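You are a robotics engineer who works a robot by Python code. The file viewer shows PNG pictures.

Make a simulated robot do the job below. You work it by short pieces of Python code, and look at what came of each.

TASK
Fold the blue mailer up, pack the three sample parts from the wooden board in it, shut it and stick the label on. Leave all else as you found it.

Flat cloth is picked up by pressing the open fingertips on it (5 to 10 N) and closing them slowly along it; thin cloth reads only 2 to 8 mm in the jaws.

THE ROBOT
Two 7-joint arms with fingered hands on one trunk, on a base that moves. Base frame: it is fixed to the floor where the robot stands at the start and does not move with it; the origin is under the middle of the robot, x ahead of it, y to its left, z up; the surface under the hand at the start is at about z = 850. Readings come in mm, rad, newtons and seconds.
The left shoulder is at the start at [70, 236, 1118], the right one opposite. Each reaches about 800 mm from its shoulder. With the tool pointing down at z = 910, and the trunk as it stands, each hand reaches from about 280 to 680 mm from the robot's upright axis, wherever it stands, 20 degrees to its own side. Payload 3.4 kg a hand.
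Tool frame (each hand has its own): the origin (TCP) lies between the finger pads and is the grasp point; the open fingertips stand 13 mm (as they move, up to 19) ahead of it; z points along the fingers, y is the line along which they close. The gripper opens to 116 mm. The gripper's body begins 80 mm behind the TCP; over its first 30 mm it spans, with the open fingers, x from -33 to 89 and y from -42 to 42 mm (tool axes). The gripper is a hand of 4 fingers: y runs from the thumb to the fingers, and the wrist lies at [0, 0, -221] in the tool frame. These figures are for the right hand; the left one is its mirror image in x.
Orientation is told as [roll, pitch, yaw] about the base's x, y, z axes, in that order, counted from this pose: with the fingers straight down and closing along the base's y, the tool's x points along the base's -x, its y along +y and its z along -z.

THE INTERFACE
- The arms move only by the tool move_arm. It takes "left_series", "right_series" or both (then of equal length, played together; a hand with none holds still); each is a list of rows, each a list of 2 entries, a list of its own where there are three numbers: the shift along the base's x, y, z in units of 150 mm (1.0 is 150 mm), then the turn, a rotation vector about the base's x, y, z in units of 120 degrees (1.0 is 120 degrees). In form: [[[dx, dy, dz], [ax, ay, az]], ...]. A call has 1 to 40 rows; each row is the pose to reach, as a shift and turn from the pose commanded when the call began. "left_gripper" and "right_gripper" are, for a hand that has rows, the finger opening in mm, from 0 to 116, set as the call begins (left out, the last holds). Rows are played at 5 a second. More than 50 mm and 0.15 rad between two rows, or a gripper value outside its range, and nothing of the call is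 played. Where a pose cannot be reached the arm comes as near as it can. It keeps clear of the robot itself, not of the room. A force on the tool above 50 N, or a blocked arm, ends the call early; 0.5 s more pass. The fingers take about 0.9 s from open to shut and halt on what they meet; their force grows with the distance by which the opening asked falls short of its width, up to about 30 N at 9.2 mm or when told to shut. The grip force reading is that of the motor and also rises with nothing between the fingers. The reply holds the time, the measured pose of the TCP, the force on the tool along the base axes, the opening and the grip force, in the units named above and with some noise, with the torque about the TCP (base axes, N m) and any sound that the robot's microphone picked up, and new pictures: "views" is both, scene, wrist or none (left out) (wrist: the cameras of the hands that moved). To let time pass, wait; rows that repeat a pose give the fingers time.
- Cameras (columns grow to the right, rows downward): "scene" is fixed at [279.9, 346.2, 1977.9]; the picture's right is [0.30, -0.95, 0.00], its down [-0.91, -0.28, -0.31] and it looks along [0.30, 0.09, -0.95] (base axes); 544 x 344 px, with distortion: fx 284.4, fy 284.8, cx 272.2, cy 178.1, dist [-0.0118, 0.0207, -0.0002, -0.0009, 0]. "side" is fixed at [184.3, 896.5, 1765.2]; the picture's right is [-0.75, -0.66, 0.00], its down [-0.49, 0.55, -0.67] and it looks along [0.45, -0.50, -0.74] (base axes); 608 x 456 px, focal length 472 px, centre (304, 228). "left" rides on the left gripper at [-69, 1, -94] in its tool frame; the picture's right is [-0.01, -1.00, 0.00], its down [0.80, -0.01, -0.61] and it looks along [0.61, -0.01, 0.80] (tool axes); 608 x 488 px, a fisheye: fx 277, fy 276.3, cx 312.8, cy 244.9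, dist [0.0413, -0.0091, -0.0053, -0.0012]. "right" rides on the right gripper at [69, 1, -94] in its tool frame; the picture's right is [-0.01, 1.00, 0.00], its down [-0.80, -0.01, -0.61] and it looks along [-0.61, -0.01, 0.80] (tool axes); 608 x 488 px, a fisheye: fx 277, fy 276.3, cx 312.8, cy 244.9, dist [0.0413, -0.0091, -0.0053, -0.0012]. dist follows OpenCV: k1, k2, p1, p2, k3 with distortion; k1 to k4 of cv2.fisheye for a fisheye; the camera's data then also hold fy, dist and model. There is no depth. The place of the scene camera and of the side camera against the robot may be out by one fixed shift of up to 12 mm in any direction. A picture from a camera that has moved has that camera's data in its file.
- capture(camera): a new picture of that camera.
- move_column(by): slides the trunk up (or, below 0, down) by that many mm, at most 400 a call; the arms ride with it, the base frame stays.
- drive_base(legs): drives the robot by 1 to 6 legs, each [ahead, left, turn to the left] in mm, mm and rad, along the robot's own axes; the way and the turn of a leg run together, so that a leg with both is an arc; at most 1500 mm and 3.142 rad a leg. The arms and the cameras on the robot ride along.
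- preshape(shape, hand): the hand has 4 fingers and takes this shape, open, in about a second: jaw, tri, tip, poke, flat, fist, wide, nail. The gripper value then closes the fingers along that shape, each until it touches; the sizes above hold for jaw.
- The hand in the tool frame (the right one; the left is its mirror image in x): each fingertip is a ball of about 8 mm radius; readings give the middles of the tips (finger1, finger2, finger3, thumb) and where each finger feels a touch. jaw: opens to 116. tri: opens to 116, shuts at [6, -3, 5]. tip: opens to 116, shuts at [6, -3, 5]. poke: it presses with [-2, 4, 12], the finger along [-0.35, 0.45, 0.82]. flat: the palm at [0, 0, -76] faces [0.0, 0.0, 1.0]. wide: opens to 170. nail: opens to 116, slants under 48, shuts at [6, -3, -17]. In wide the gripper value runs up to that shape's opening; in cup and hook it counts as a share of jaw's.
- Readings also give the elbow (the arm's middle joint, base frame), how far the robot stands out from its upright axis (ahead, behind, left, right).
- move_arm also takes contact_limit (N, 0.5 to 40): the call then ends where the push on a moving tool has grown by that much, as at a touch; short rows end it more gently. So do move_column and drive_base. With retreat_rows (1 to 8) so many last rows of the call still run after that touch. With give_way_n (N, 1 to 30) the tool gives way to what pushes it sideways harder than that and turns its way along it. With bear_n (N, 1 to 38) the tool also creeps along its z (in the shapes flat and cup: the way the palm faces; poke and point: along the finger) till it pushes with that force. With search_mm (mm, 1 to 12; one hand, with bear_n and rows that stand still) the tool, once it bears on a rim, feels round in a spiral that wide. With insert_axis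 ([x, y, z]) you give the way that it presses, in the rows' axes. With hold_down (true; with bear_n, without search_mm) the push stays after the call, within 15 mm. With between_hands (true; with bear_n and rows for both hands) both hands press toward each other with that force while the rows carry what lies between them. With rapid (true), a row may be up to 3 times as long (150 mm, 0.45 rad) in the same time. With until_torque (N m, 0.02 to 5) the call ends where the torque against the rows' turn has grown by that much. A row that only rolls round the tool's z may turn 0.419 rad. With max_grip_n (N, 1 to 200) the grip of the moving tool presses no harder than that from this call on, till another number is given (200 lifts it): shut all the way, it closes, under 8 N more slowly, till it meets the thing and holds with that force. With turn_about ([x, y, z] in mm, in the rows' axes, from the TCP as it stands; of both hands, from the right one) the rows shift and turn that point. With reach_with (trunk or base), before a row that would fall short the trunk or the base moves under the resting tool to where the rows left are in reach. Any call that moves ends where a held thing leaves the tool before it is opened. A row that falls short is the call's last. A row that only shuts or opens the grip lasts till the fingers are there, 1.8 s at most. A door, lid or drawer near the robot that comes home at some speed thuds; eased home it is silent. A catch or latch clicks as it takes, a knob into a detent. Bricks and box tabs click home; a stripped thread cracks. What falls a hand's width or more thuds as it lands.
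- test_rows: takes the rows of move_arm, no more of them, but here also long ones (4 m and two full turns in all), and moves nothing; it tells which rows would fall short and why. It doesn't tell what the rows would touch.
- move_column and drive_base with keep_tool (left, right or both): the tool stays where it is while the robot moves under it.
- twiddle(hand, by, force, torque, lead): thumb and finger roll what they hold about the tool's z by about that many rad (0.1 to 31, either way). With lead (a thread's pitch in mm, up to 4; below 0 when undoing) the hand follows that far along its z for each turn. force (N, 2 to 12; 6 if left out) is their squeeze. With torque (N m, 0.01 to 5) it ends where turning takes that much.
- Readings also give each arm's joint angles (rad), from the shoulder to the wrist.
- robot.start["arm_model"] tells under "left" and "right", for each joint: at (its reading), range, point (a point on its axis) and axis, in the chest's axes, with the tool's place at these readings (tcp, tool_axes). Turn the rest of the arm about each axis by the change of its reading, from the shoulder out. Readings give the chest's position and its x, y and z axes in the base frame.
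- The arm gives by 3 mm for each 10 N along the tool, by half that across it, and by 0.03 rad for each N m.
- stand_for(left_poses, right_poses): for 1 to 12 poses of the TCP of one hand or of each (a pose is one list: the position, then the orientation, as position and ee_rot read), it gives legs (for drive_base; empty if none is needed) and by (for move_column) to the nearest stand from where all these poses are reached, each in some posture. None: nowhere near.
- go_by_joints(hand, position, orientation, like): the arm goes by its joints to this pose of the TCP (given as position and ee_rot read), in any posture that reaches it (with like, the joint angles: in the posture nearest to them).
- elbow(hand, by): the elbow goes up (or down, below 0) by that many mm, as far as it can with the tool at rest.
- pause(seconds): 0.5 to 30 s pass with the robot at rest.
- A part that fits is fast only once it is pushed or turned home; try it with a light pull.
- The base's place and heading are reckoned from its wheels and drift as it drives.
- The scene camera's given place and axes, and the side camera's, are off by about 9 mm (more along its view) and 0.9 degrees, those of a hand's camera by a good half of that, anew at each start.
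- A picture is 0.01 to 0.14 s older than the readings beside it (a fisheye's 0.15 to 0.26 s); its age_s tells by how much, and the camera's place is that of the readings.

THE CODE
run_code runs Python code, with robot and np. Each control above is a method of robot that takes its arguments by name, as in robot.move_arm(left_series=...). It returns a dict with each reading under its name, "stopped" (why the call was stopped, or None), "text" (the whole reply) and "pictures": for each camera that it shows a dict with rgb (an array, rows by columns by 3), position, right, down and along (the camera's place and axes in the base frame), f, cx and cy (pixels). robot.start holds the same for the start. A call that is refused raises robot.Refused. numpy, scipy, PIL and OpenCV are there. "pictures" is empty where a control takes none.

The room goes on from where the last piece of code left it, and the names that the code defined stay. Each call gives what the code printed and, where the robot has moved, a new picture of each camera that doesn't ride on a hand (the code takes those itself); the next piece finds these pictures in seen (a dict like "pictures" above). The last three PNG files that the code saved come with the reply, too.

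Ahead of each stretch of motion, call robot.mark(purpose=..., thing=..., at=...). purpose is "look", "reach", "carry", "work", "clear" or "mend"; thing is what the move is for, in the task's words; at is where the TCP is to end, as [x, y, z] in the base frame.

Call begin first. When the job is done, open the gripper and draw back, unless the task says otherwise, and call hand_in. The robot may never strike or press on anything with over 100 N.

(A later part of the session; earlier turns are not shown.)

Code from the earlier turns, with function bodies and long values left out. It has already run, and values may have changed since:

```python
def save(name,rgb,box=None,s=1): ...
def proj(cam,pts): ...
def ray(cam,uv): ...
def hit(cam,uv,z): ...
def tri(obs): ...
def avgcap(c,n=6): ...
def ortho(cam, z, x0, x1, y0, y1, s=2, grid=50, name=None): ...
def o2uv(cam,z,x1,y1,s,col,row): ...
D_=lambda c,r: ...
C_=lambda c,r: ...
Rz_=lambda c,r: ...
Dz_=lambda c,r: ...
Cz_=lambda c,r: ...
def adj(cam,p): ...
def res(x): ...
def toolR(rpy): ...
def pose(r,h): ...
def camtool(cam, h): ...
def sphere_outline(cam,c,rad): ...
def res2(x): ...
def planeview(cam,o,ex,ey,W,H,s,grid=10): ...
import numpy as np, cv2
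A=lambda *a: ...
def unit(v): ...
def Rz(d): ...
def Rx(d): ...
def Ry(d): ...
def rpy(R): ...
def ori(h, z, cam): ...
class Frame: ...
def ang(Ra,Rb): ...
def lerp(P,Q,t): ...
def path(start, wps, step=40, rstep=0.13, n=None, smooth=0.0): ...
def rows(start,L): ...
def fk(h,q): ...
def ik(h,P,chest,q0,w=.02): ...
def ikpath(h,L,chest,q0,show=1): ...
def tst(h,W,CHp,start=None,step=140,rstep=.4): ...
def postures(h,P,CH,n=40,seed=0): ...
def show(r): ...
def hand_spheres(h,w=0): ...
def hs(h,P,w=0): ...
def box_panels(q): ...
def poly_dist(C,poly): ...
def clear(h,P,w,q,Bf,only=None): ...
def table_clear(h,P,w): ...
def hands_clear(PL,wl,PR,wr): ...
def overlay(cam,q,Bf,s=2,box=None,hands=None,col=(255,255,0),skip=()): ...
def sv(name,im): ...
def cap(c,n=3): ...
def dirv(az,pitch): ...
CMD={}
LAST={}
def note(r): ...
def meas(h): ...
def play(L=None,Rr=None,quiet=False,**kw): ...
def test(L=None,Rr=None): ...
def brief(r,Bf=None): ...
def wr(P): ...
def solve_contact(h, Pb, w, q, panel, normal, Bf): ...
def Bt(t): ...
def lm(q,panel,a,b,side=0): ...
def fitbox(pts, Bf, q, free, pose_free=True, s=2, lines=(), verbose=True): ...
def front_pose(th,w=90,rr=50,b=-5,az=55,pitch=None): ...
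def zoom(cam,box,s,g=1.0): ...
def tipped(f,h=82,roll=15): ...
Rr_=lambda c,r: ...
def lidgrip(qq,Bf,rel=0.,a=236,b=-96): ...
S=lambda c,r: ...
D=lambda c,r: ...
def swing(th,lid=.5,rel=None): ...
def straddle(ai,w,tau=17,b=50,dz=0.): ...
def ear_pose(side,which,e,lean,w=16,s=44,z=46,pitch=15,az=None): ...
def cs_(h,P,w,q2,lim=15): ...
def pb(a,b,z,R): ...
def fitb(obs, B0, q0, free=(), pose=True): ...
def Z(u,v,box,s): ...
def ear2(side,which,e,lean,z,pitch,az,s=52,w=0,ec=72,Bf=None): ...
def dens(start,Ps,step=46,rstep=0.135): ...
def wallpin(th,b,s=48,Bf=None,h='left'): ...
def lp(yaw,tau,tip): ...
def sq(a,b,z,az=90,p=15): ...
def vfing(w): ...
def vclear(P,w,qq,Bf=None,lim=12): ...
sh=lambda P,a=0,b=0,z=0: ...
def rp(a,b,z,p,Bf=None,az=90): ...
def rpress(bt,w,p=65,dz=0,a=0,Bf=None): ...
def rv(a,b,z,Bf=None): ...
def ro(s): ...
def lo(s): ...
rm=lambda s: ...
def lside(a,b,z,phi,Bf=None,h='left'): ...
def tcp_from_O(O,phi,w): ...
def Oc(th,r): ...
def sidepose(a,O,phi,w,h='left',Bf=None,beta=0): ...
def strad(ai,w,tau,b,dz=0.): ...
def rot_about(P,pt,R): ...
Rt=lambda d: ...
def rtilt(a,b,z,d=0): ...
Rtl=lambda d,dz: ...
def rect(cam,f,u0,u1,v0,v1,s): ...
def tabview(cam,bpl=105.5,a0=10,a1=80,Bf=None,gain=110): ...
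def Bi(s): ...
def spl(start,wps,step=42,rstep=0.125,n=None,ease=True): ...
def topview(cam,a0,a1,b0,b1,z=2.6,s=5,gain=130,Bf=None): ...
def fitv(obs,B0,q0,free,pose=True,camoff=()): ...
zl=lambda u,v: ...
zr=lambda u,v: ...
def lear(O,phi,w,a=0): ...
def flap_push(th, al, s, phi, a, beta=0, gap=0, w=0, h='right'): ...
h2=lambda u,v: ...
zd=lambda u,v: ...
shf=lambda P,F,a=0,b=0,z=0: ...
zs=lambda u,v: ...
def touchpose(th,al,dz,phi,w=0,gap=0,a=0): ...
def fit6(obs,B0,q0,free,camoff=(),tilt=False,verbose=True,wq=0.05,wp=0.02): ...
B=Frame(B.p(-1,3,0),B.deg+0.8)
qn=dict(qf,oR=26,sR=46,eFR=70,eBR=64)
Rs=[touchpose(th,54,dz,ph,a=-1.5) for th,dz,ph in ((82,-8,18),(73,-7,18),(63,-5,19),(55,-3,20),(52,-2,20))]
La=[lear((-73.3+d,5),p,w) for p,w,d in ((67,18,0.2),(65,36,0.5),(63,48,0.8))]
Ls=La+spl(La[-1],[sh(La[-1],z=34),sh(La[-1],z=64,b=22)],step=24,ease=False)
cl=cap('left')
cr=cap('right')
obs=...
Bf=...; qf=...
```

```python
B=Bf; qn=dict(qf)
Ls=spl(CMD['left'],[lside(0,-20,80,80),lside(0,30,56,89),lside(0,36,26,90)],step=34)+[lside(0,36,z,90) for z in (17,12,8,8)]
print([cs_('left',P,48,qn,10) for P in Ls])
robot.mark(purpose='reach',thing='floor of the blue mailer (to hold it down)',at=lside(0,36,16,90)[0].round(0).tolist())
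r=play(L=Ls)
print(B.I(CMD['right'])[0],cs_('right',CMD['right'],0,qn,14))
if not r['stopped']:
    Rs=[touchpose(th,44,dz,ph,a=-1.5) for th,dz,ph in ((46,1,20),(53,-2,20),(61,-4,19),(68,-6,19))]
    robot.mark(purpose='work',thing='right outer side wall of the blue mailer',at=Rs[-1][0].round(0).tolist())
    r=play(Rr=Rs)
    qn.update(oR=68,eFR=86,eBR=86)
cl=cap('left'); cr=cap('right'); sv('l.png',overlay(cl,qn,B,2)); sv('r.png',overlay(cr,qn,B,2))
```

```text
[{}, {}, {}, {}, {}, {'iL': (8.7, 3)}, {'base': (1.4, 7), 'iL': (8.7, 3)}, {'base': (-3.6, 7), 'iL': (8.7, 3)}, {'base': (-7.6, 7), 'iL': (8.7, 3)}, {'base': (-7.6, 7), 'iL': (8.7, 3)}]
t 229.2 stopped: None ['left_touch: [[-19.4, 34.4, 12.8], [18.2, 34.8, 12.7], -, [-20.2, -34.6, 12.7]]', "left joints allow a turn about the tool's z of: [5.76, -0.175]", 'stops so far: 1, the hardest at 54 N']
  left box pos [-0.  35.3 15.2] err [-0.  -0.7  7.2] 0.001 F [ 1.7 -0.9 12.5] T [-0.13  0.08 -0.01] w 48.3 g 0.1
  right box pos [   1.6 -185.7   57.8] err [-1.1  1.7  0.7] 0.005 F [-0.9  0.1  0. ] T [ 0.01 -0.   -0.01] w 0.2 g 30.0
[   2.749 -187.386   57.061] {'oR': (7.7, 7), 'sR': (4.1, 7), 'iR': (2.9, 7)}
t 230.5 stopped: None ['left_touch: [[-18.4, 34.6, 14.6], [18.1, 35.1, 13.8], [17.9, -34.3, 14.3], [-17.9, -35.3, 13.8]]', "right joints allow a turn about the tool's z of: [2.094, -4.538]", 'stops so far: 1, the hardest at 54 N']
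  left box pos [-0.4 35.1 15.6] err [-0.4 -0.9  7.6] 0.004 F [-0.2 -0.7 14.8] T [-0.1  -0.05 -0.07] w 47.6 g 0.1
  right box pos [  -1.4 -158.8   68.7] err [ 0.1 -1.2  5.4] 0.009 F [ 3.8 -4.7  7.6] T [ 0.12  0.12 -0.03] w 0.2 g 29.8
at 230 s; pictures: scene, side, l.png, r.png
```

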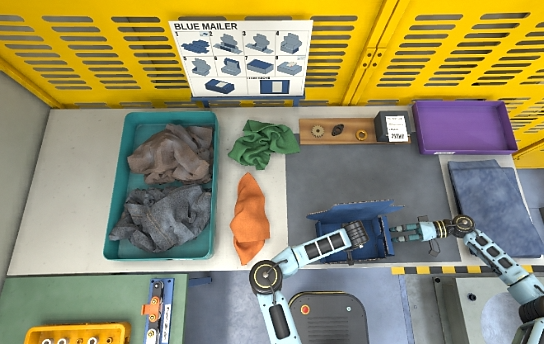

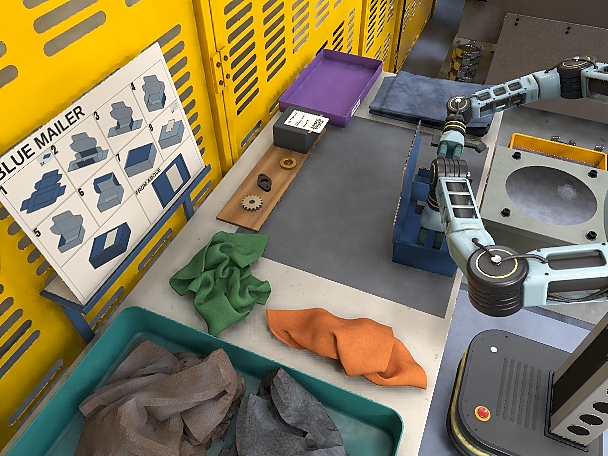

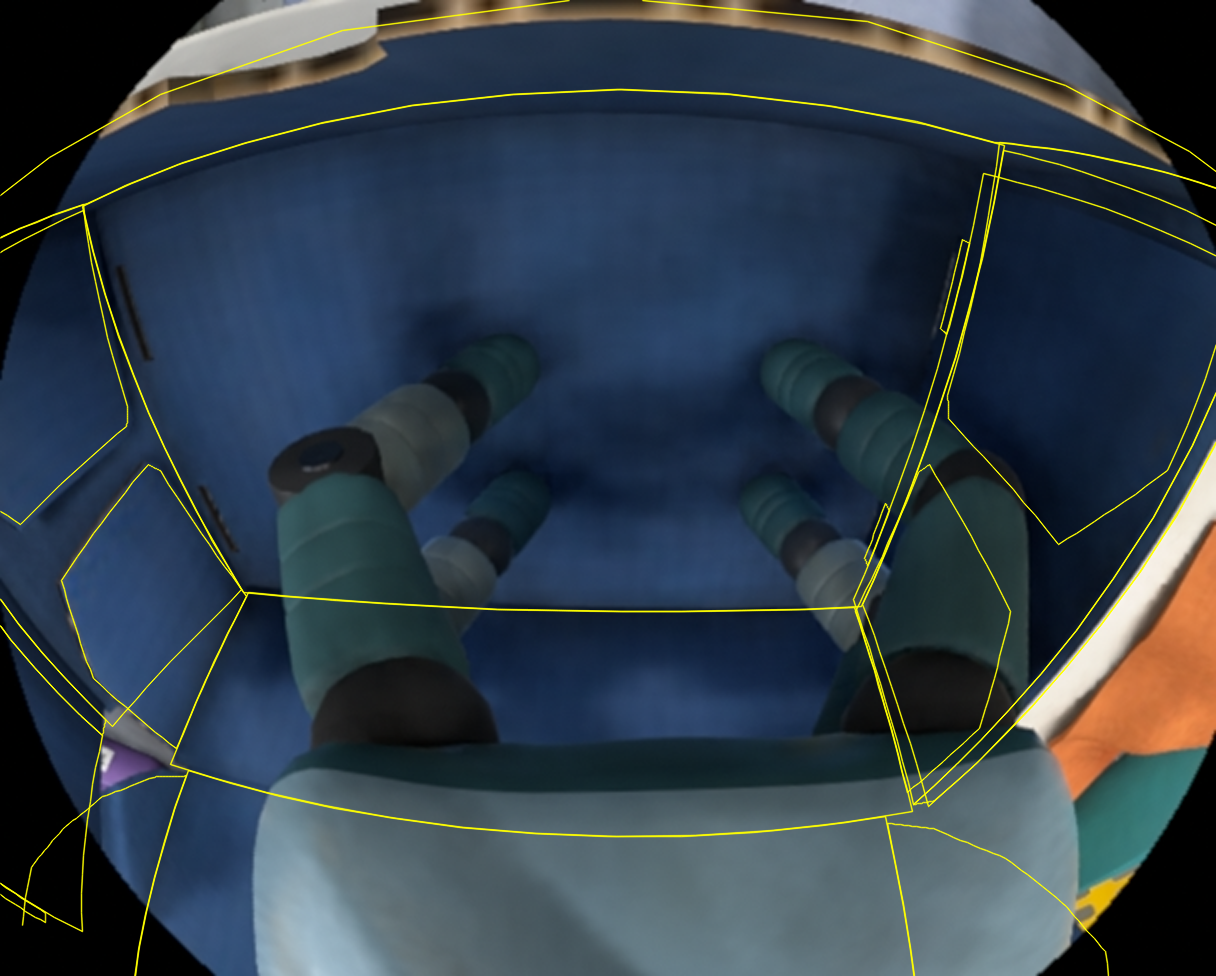

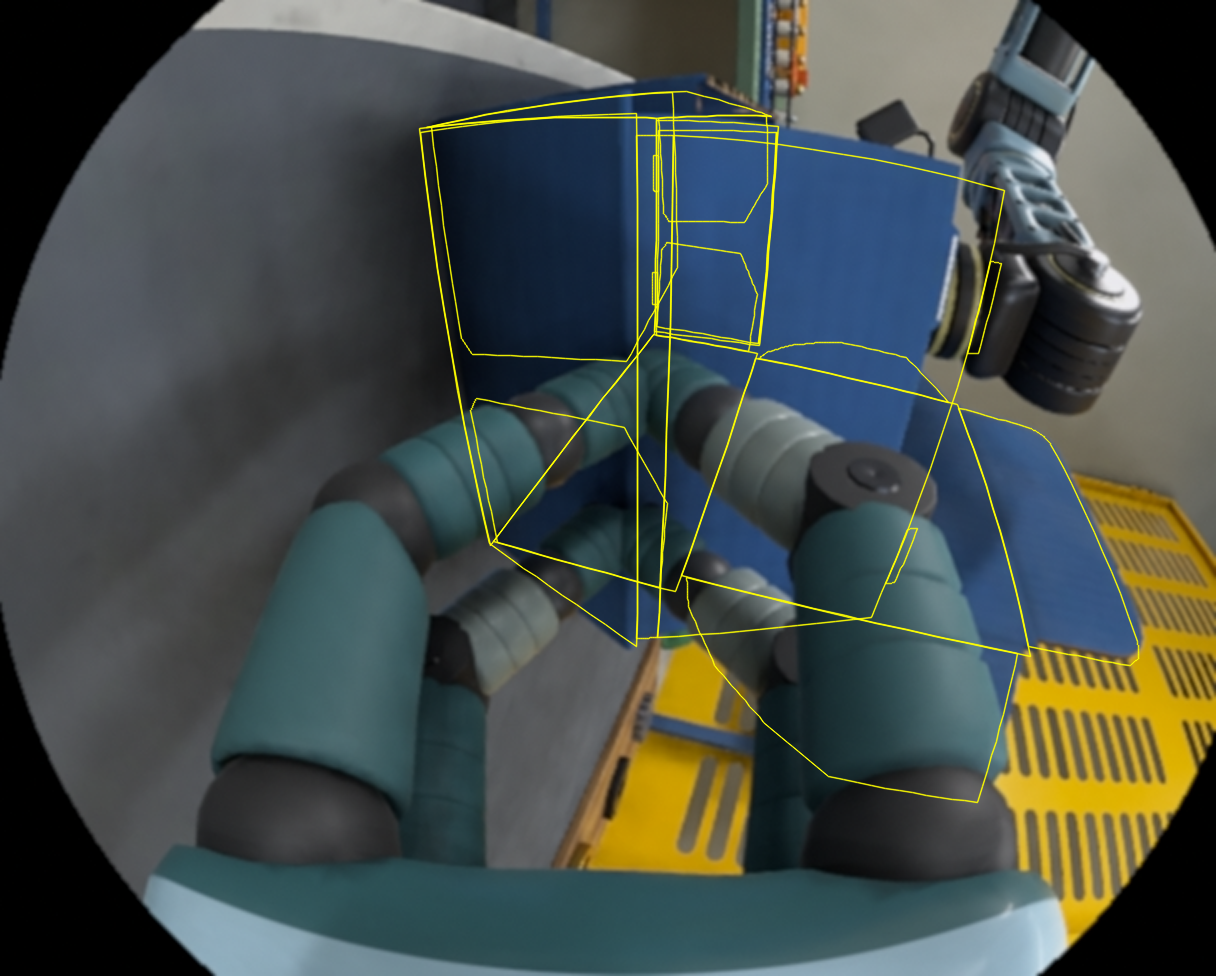

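```python
Rs=[sidepose(-1.5,Oc(th,rr),ph,w,'right') for th,rr,ph,w in ((69,68,20,18),(73,65,22,36),(79,63,25,44),(85,63,28,44),(89,63,31,44),(90,63,34,44))]
for P,th in zip(Rs,(69,73,79,85,89,90)): print(B.I(P)[0].round(0),cs_('right',P,44,dict(qn,oR=th,sR=48,eFR=90,eBR=90),12),table_clear('right',P,44)[0].round(0))
robot.mark(purpose='work',thing='right outer side wall of the blue mailer',at=Rs[-1][0].round(0).tolist())
r=play(Rr=Rs,right_gripper=44)
qn.update(oR=90,sR=50,eFR=90,eBR=90)
cl=cap('left'); cr=cap('right'); sv('l.png',overlay(cl,qn,B,2)); sv('r.png',overlay(cr,qn,B,2))
```

```text
[  -1. -145.   79.] {'oR': (8.5, 7), 'iR': (-1.3, 7)} 34.0
[  -2. -136.   87.] {'oR': (2.5, 7), 'sR': (7.1, 7), 'iR': (-0.5, 7)} 43.0
[  -2. -127.   91.] {'oR': (-0.0, 7), 'sR': (4.6, 7), 'iR': (1.7, 7)} 50.0
[  -2. -119.   92.] {'eFR': (8.3, 7), 'eBR': (8.4, 7), 'oR': (0.0, 7), 'sR': (4.6, 7), 'iR': (4.8, 7)} 54.0
[  -2. -113.   92.] {'eFR': (3.9, 7), 'eBR': (4.2, 7), 'oR': (-0.0, 7), 'sR': (4.6, 7), 'iR': (5.8, 7)} 56.0
[  -2. -110.   92.] {'eFR': (2.9, 7), 'eBR': (3.1, 7), 'oR': (-0.0, 7), 'sR': (4.6, 7), 'iR': (3.8, 7)} 56.0
t 232.4 stopped: None ['left_touch: [[-17.8, 34.8, 14.1], [18.9, 35.8, 13.6], -, [-20.2, -34.7, 14.4]]', 'right_touch: [-, -, [-13.2, -24.2, 11.5], -]', "right joints allow a turn about the tool's z of: [1.745, -4.887]", 'stops so far: 1, the hardest at 54 N']
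  left box pos [-1.2 36.9 16.2] err [-1.2  0.9  8.2] 0.007 F [ 0.9 -0.5 14.7] T [-0.03  0.2   0.17] w 47.9 g 0.1
  right box pos [  -2.2 -109.9   98.7] err [-0.7  0.3  6.7] 0.018 F [-0.8 -4.3 19.8] T [-0.17 -0.31 -0.06] w 41.4 g 0.1
at 232 s; pictures: scene, side, l.png, r.png
```

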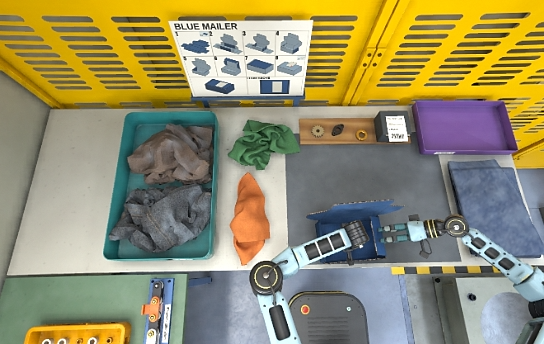

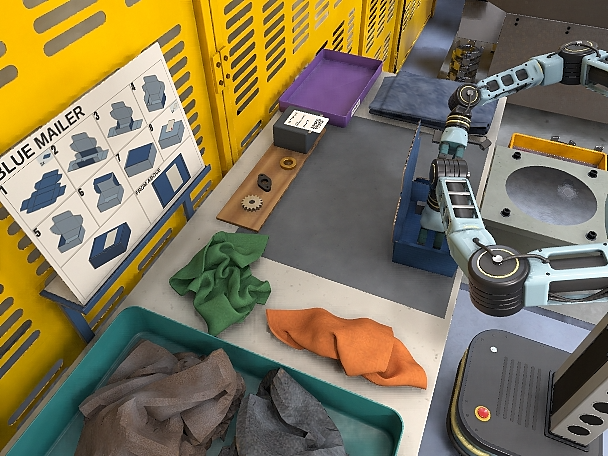

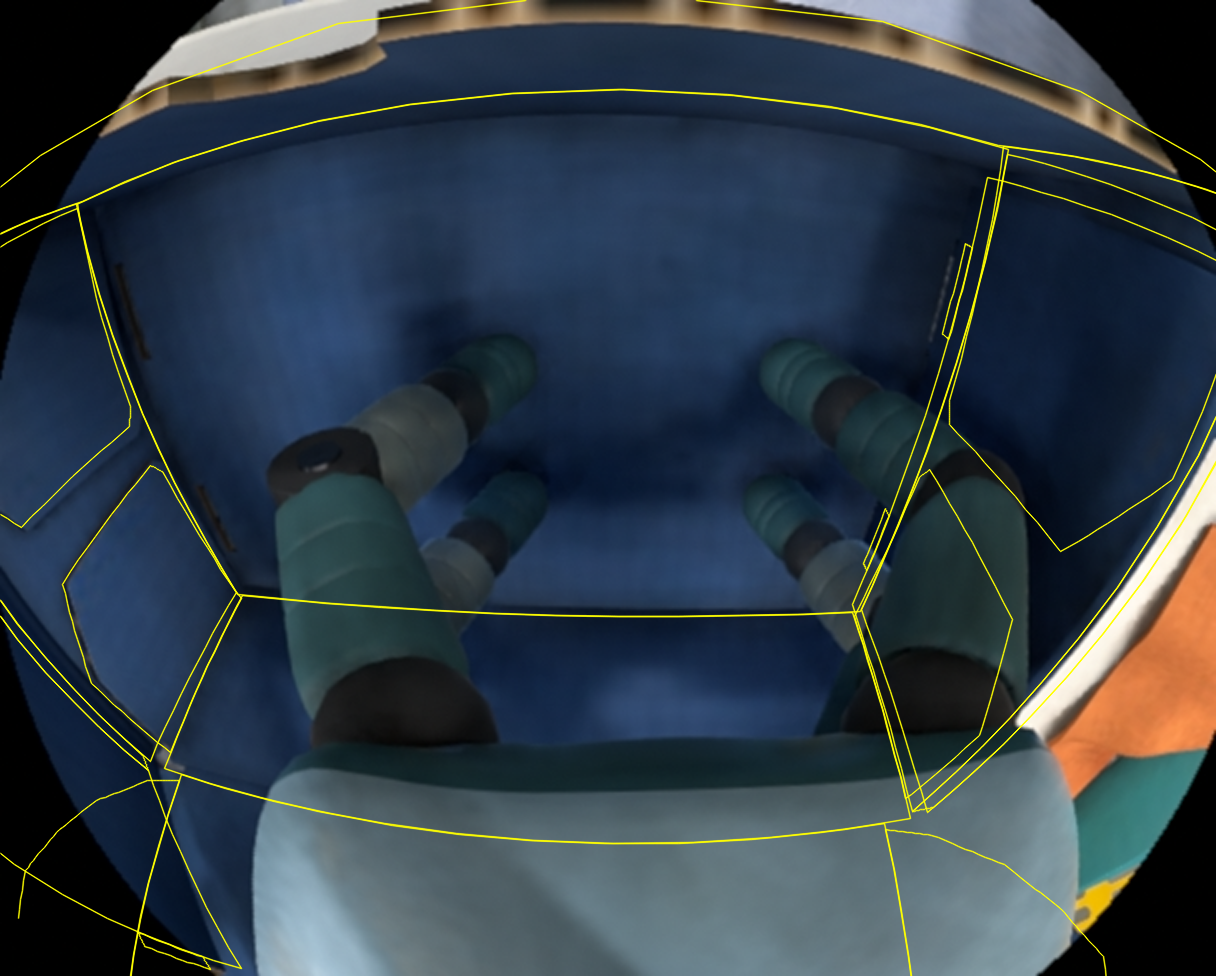

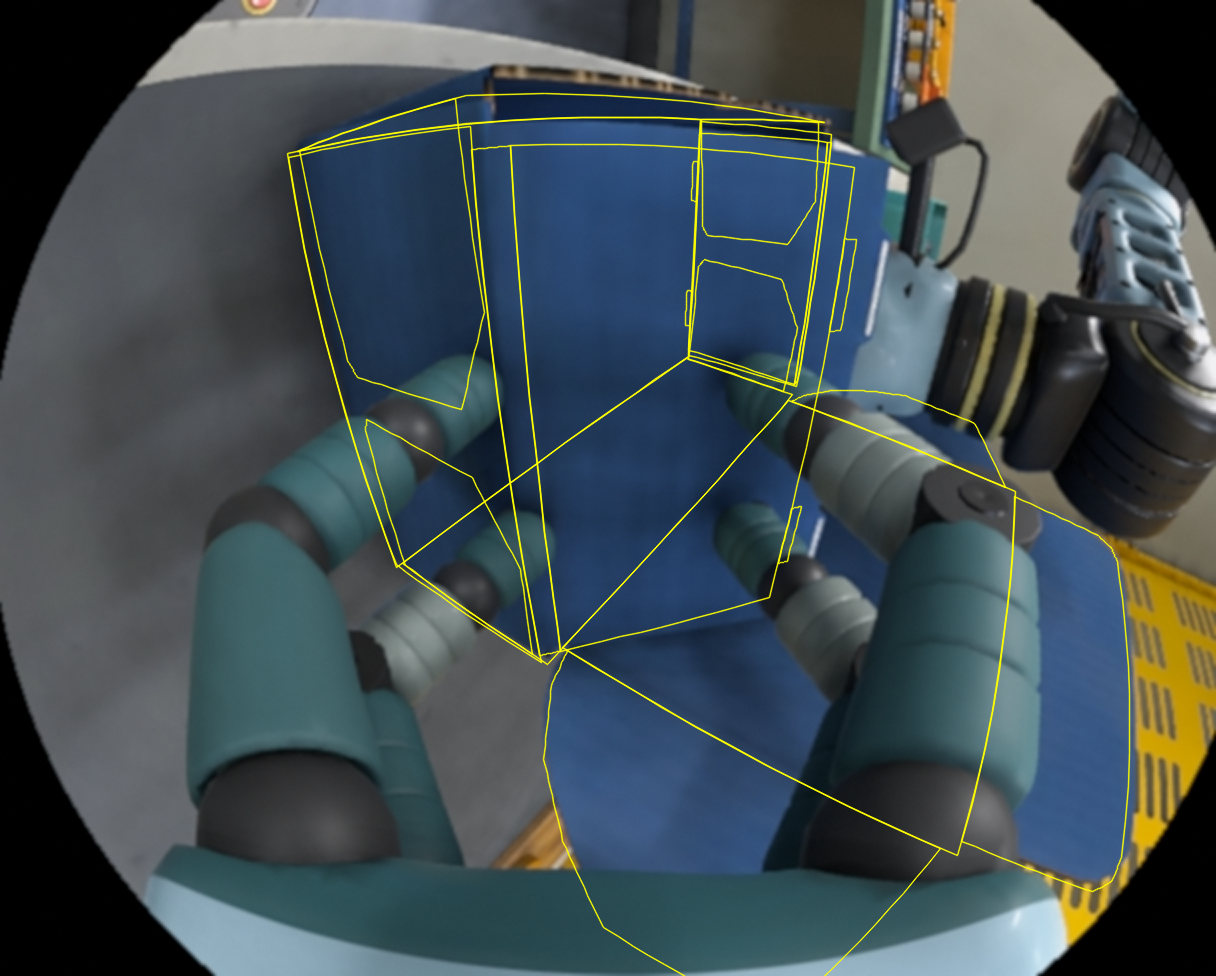

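```python
print(LAST['right_fingertips'])
sched=[(124,70,36,46),(126,71,42,48),(129,70,49,55),(130.5,67,55,65),(131,60,59,82),(129,52,63,98),(125,45,68,110),(123.3,40,73,120),(122.8,36,79,128),(122.8,35,82,131)]
Rs=[sidepose(-1.5,(b,z),ph,44,'right') for b,z,ph,al in sched]
Lm=meas('left')
for P,s_ in zip(Rs,sched):
    q_=dict(qn,sR=s_[3]); print(B.I(P)[0].round(0),cs_('right',P,44,q_,12),round(hands_clear(Lm,48,P,44)),{k:v for k,v in cs_('left',Lm,48,q_,25).items() if k[-1]=='R'})
test(Rr=Rs)
```

```text
[[19.5, 29.5, 4.9], [-19.3, 29.6, 5.0], [-19.4, -21.3, 1.9], [19.4, -29.4, 4.8]]
[  -1. -110.   97.] {'eFR': (5.4, 7), 'eBR': (6.2, 7), 'oR': (1.2, 7), 'sR': (2.2, 7), 'iR': (5.1, 7)} 76 {}
[  -2. -110.   97.] {'eFR': (7.6, 7), 'eBR': (8.3, 7), 'oR': (3.2, 7), 'sR': (3.7, 7), 'iR': (2.7, 7)} 73 {}
[  -1. -110.   93.] {'eFR': (10.0, 7), 'eBR': (10.6, 7), 'oR': (6.2, 7), 'sR': (6.9, 7), 'iR': (2.1, 7)} 70 {}
[  -1. -109.   88.] {'eFR': (10.8, 7), 'eBR': (11.2, 7), 'oR': (7.7, 7), 'sR': (9.3, 7), 'iR': (1.4, 7)} 65 {}
[  -1. -108.   80.] {'eFR': (11.0, 7), 'eBR': (11.0, 7), 'oR': (8.2, 7), 'iR': (2.1, 7)} 59 {}
[  -2. -105.   70.] {'eFR': (9.0, 7), 'eBR': (9.0, 7), 'oR': (6.2, 7), 'iR': (0.6, 7)} 50 {'iR': (15.6, 3)}
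[ -2. -99.  61.] {'eFR': (5.0, 7), 'eBR': (5.0, 7), 'oR': (2.2, 7), 'sR': (11.8, 5), 'iR': (-0.9, 7)} 40 {'iR': (15.9, 3)}
[ -2. -96.  54.] {'eFR': (3.3, 7), 'eBR': (3.3, 7), 'oR': (0.5, 7), 'iR': (-0.3, 7)} 34 {'iR': (24.3, 3)}
[ -1. -94.  47.] {'eFR': (2.8, 7), 'eBR': (2.8, 7), 'oR': (0.0, 7), 'iR': (-0.2, 7)} 31 {}
[ -2. -94.  44.] {'eFR': (2.8, 7), 'eBR': (2.8, 7), 'oR': (-0.0, 7), 'iR': (-0.0, 7)} 27 {}
10 rows: every row is in reach
at 232 s; pictures: scene, side
```

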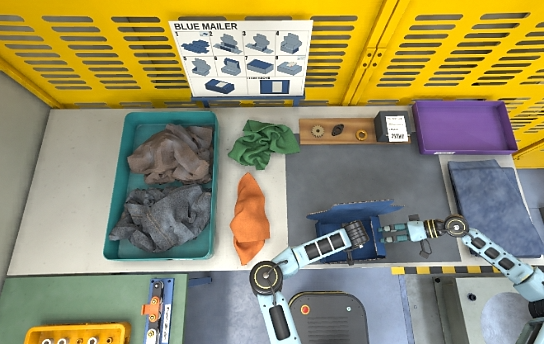

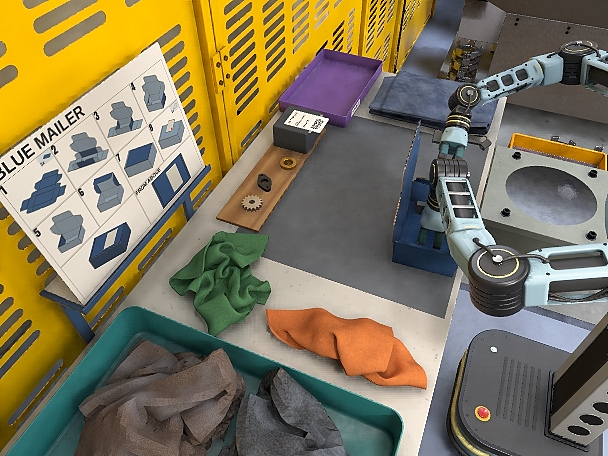

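```python
sched=[(124,73,36),(126,76.5,42),(129,76,48),(132,73,54),(132.5,67,58),(131,60,60),(129,53,63)]
Rs=[sidepose(-1.5,(b,z),ph,44,'right') for b,z,ph in sched]
robot.mark(purpose='work',thing='right inner wall of the blue mailer',at=Rs[-1][0].round(0).tolist())
r=play(Rr=Rs)
print(r['right_fingertips'])
qn.update(sR=96)
cl=cap('left'); cr=cap('right'); sv('l.png',overlay(cl,qn,B,2)); sv('r.png',overlay(cr,qn,B,2))
```

```text
t 234.4 stopped: None ['left_touch: [[-19.0, 34.4, 12.9], [18.0, 34.6, 12.8], [18.1, -35.4, 13.9], [-19.9, -35.5, 13.7]]', 'right_touch: [-, [-14.2, 32.1, 14.4], [-15.2, -10.7, 6.8], -]', "right joints allow a turn about the tool's z of: [0.698, -5.236]", 'stops so far: 1, the hardest at 54 N']
  left box pos [-1.2 37.  16.3] err [-1.2  1.   8.3] 0.006 F [ 2.5  0.1 13.6] T [0.17 0.1  0.06] w 47.2 g 0.0
  right box pos [  -1.9 -106.2   83.9] err [-0.4 -1.7 12.8] 0.027 F [-0.5 -6.  27.4] T [-0.17 -0.37 -0.08] w 42.8 g 0.0
[[19.1, 35.0, 5.0], [-19.0, 28.8, 5.5], [-18.2, -10.4, -2.3], [17.6, -29.8, 5.1]]
at 234 s; pictures: scene, side, l.png, r.png
```

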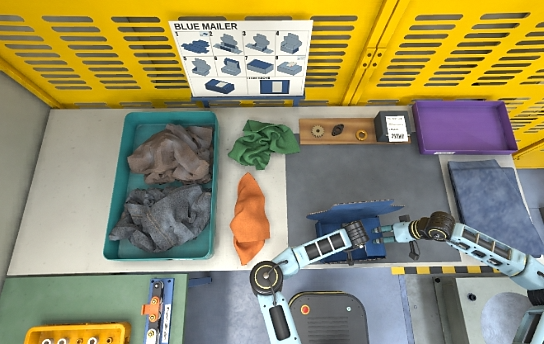

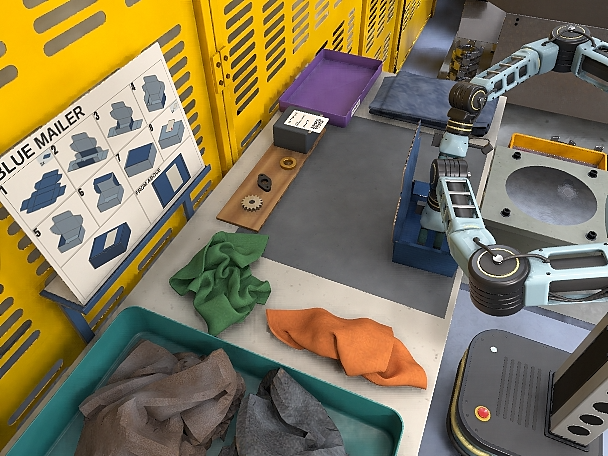

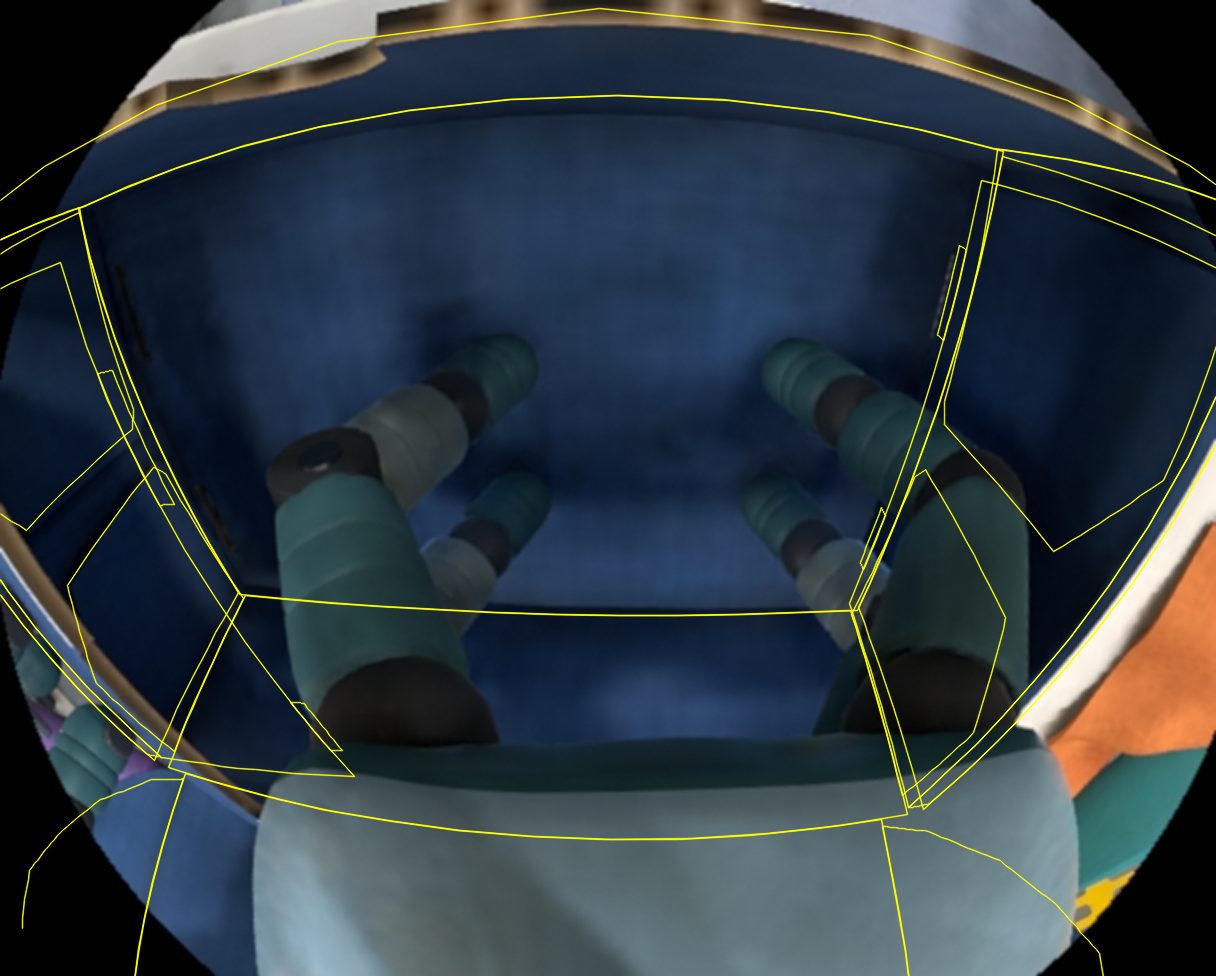

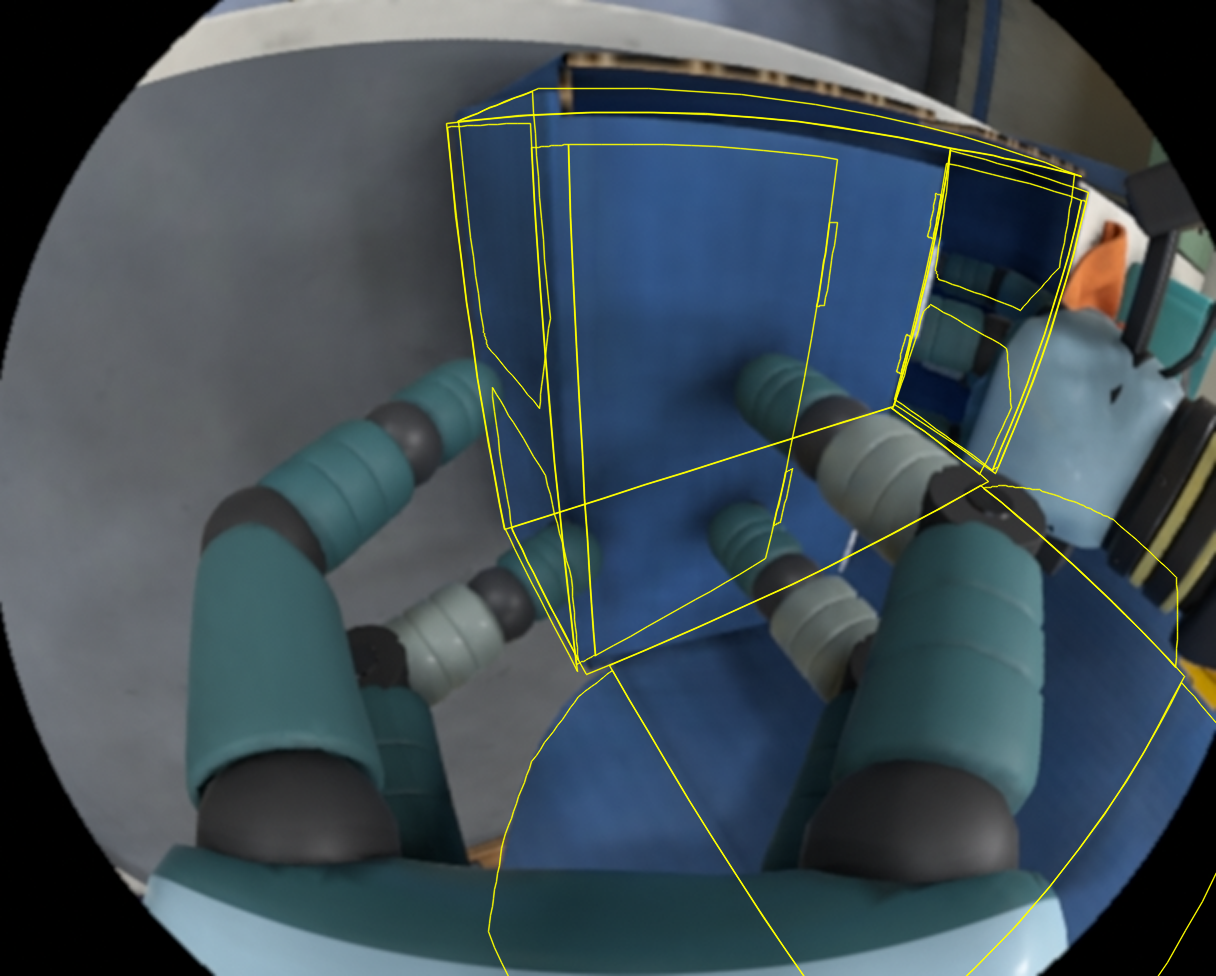

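```python
sched=[(131,64,64,48),(133,74,67,56),(135,80,72,60),(137,81,76,60),(137,81,76,60)]
Rs=[sidepose(-1.5,(b,z),ph,w,'right') for b,z,ph,w in sched]
print([B.I(P)[0].round(0) for P in Rs])
robot.mark(purpose='mend',thing='right inner wall of the blue mailer',at=Rs[-1][0].round(0).tolist())
r=play(Rr=Rs,right_gripper=60)
print(r['right_fingertips'])
qn.update(sR=75)
cr=cap('right'); sv('r.png',overlay(cr,qn,B,2))
```

```text
[array([  -1., -104.,   83.]), array([  -2., -102.,   93.]), array([  -2., -100.,   96.]), array([  -1., -101.,   95.]), array([  -1., -101.,   95.])]
t 236.8 stopped: None ['left_touch: [[-17.9, 36.3, 14.6], -, [18.8, -35.4, 12.9], [-19.0, -36.3, 13.2]]', 'right_touch: [-, [-20.0, 44.9, 14.2], -, -]', "right joints allow a turn about the tool's z of: [0.524, -5.411]", 'stops so far: 1, the hardest at 54 N']
  left box pos [-1.1 37.4 16.2] err [-1.1  1.4  8.2] 0.004 F [-0.4  0.2 14.2] T [-0.08  0.14  0.03] w 49.0 g 0.0
  right box pos [ -3.  -99.8  94.6] err [-1.5  1.6 -0.4] 0.006 F [-0.3  0.3  0.7] T [ 0.04 -0.06  0.03] w 61.0 g 0.1
[[18.5, 38.9, 3.7], [-19.0, 40.6, 5.4], [-18.9, -38.2, 4.6], [18.0, -37.8, 4.7]]
at 237 s; pictures: scene, side, r.png
```

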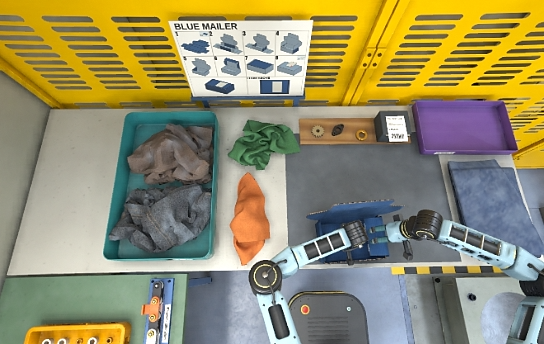

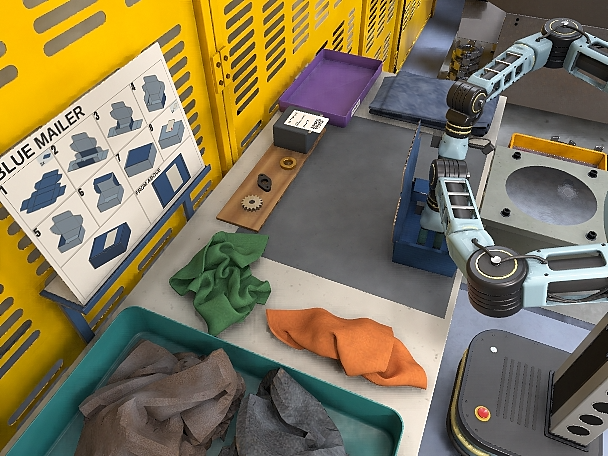

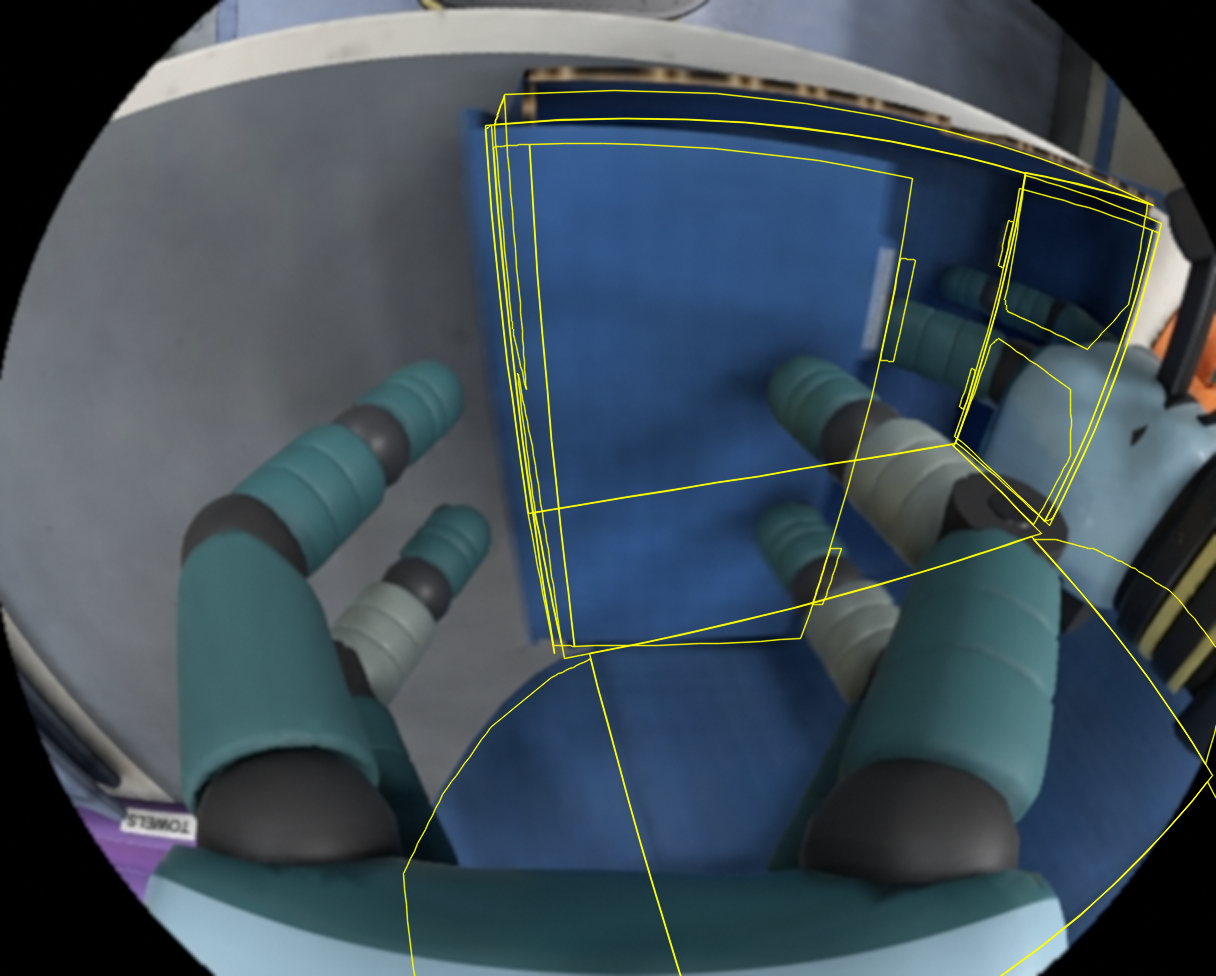

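```python
sched=[(137,75,76),(135.5,67,77),(132,58,78),(127.5,50,79),(124,44,81),(123,40,83)]
Rs=[sidepose(-1.5,(b,z),ph,60,'right') for b,z,ph in sched]
print([round(hands_clear(meas('left'),48,P,60)) for P in Rs]); test(Rr=Rs)
robot.mark(purpose='work',thing='right inner wall of the blue mailer',at=Rs[-1][0].round(0).tolist())
r=play(Rr=Rs)
print(r['right_fingertips'])
qn.update(sR=118)
cl=cap('left'); cr=cap('right'); sv('l.png',overlay(cl,qn,B,2)); sv('r.png',overlay(cr,qn,B,2))
```

```text
[43, 40, 32, 24, 18, 16]
6 rows: every row is in reach
t 239.1 stopped: None ['left_touch: [[-19.5, 35.8, 13.2], [18.1, 35.0, 13.7], [18.4, -35.3, 13.9], [-18.0, -35.3, 13.2]]', 'right_touch: [[19.7, 33.0, 10.9], [-18.2, 33.0, 10.8], [-18.7, -32.0, 5.7], [17.7, -30.9, 5.5]]', "right joints allow a turn about the tool's z of: [0.349, -5.585]", 'stops so far: 1, the hardest at 54 N']
  left box pos [ 0.  36.9 15.8] err [0.  0.9 7.8] 0.005 F [-0.6  0.6 15.4] T [ 0.05  0.03 -0.01] w 47.7 g 0.0
  right box pos [ -2.6 -83.9  50.7] err [-1.1  2.   1.1] 0.002 F [-0.9 -1.4  1.8] T [ 0.03 -0.01  0.02] w 60.6 g 0.0
[[19.3, 38.7, 5.1], [-19.0, 37.9, 5.1], [-18.3, -38.7, 5.1], [18.0, -37.8, 4.7]]
at 239 s; pictures: scene, side, l.png, r.png
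```

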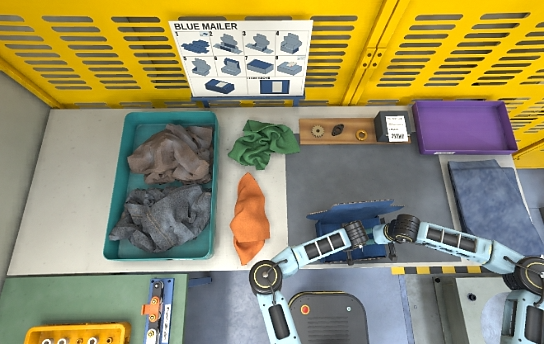

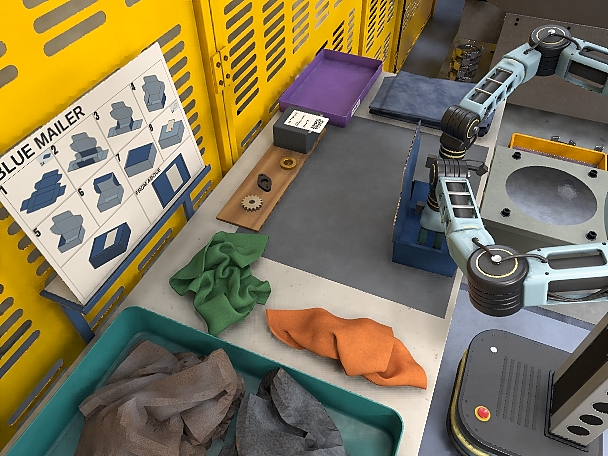

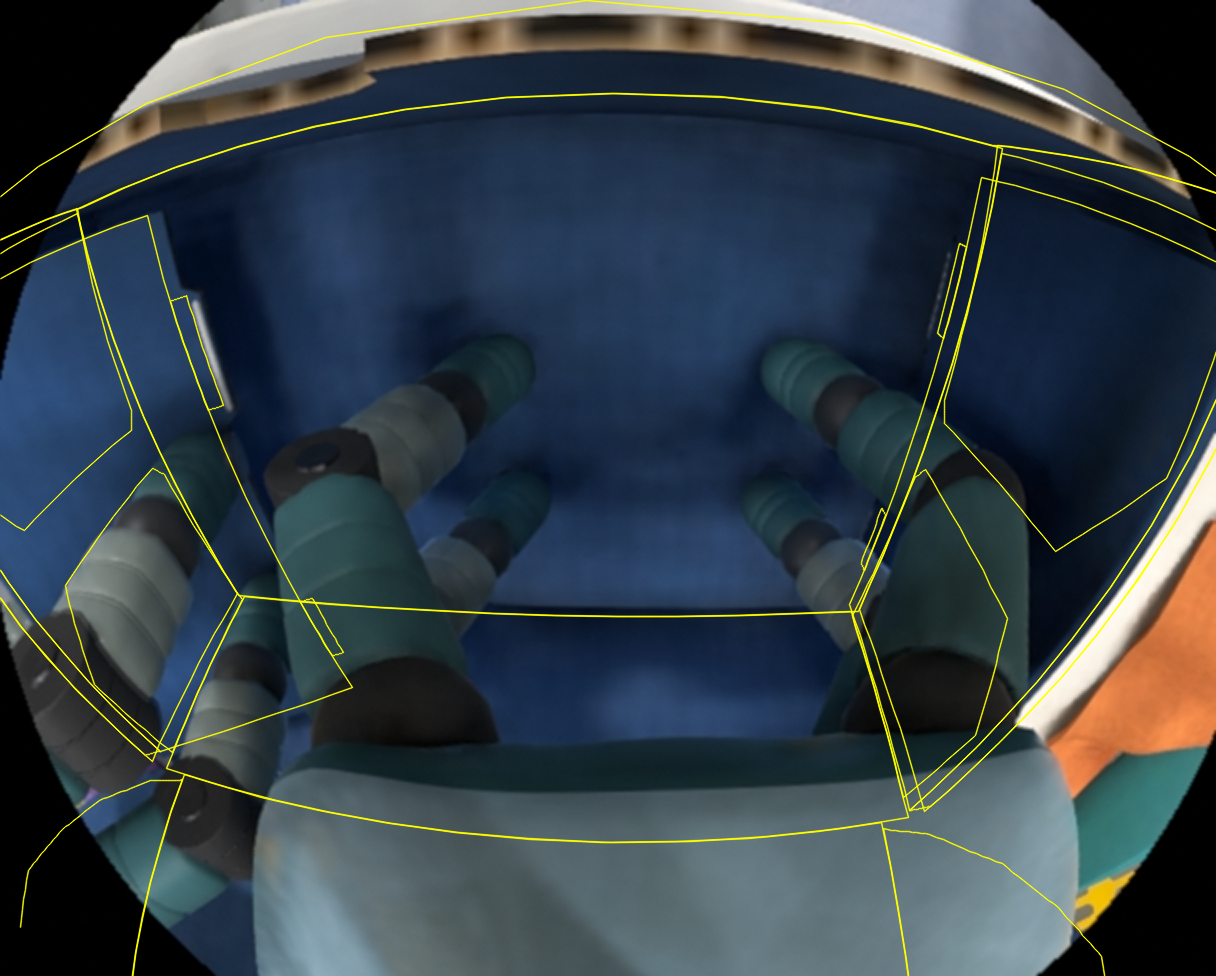

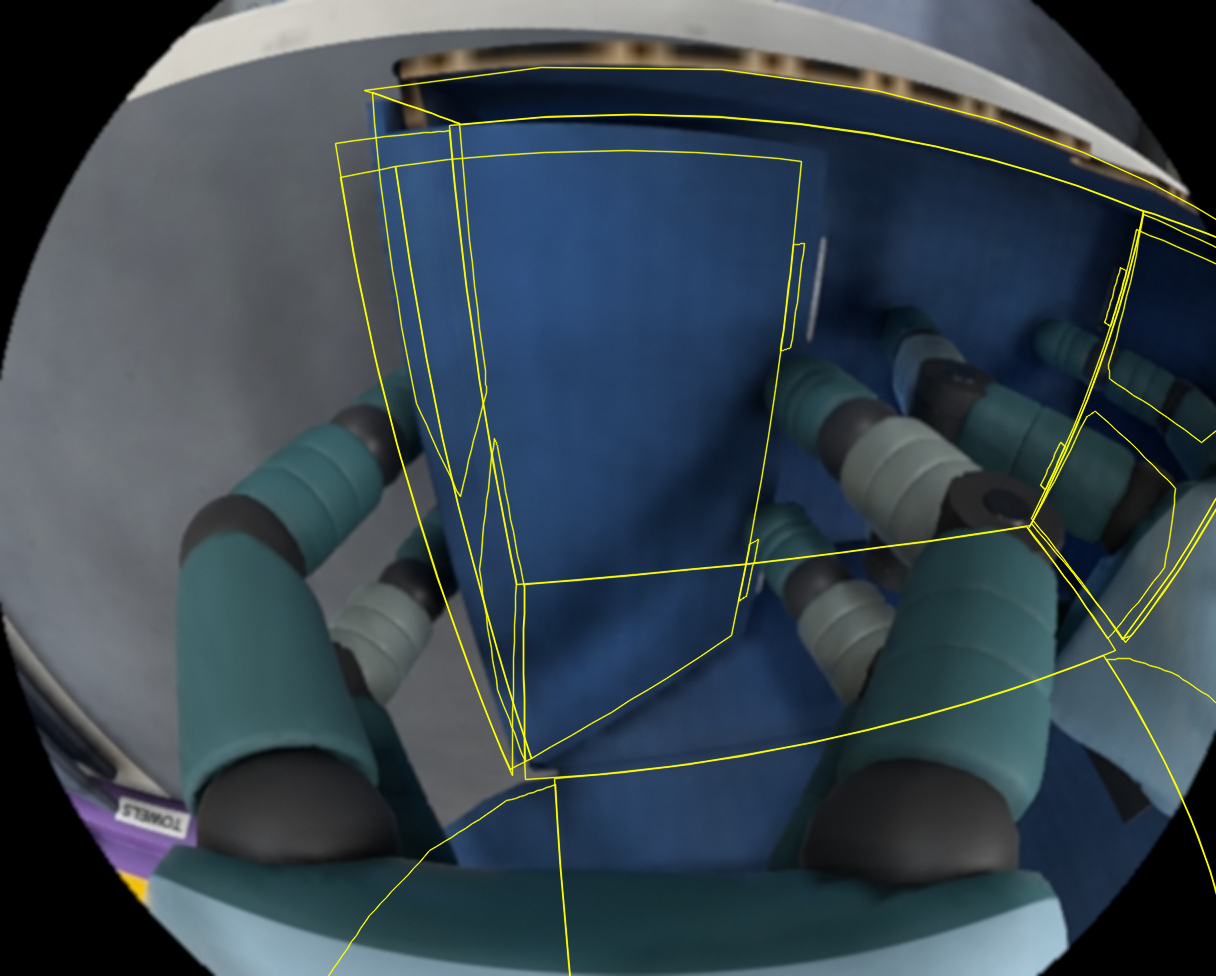

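```python
Rs=[sidepose(-1.5,(123,z),p,w,'right') for z,p,w in ((39,84,38),(38,85,22),(37,85,16),(36,83,14),(36,80,12),(36,77,11),(36,74,10),(36,71,10),(36,71,10))]
robot.mark(purpose='work',thing='right inner wall of the blue mailer',at=Rs[-1][0].round(0).tolist())
r=play(Rr=Rs,right_gripper=0,max_grip_n=22)
print(r['right_fingertips'])
cl=cap('left',6); cr=cap('right'); sv('l.png',zoom(cl,(0,60,200,400),4,0.7)); sv('r.png',cv2.resize(cr['rgb'],None,fx=2,fy=2,interpolation=cv2.INTER_CUBIC))
```

```text
t 241.6 stopped: None ['left_touch: [[-18.6, 35.0, 12.9], [18.2, 35.4, 13.0], [18.0, -34.8, 14.0], [-21.4, -34.6, 14.3]]', 'right_touch: [[18.7, 10.4, 2.9], [-17.6, 10.7, 2.3], [-19.0, -7.6, 4.1], [18.1, -6.8, 3.5]]', "right joints allow a turn about the tool's z of: [0.524, -5.411]", 'stops so far: 1, the hardest at 54 N']
  left box pos [-0.  36.  14.6] err [-0.  -0.   6.6] 0.005 F [-1.2 -3.3 14.2] T [0.1  0.02 0.07] w 47.8 g 0.0
  right box pos [  -0.8 -109.1   44.7] err [ 0.7  3.2 -0.3] 0.01 F [1.2 4.9 0.2] T [-0.08 -0.02 -0.09] w 20.7 g 13.6
[[19.1, 16.3, 2.6], [-18.1, 15.5, 2.9], [-19.5, -13.0, 3.2], [18.4, -13.1, 2.1]]
at 242 s; pictures: scene, side, l.png, r.png
```

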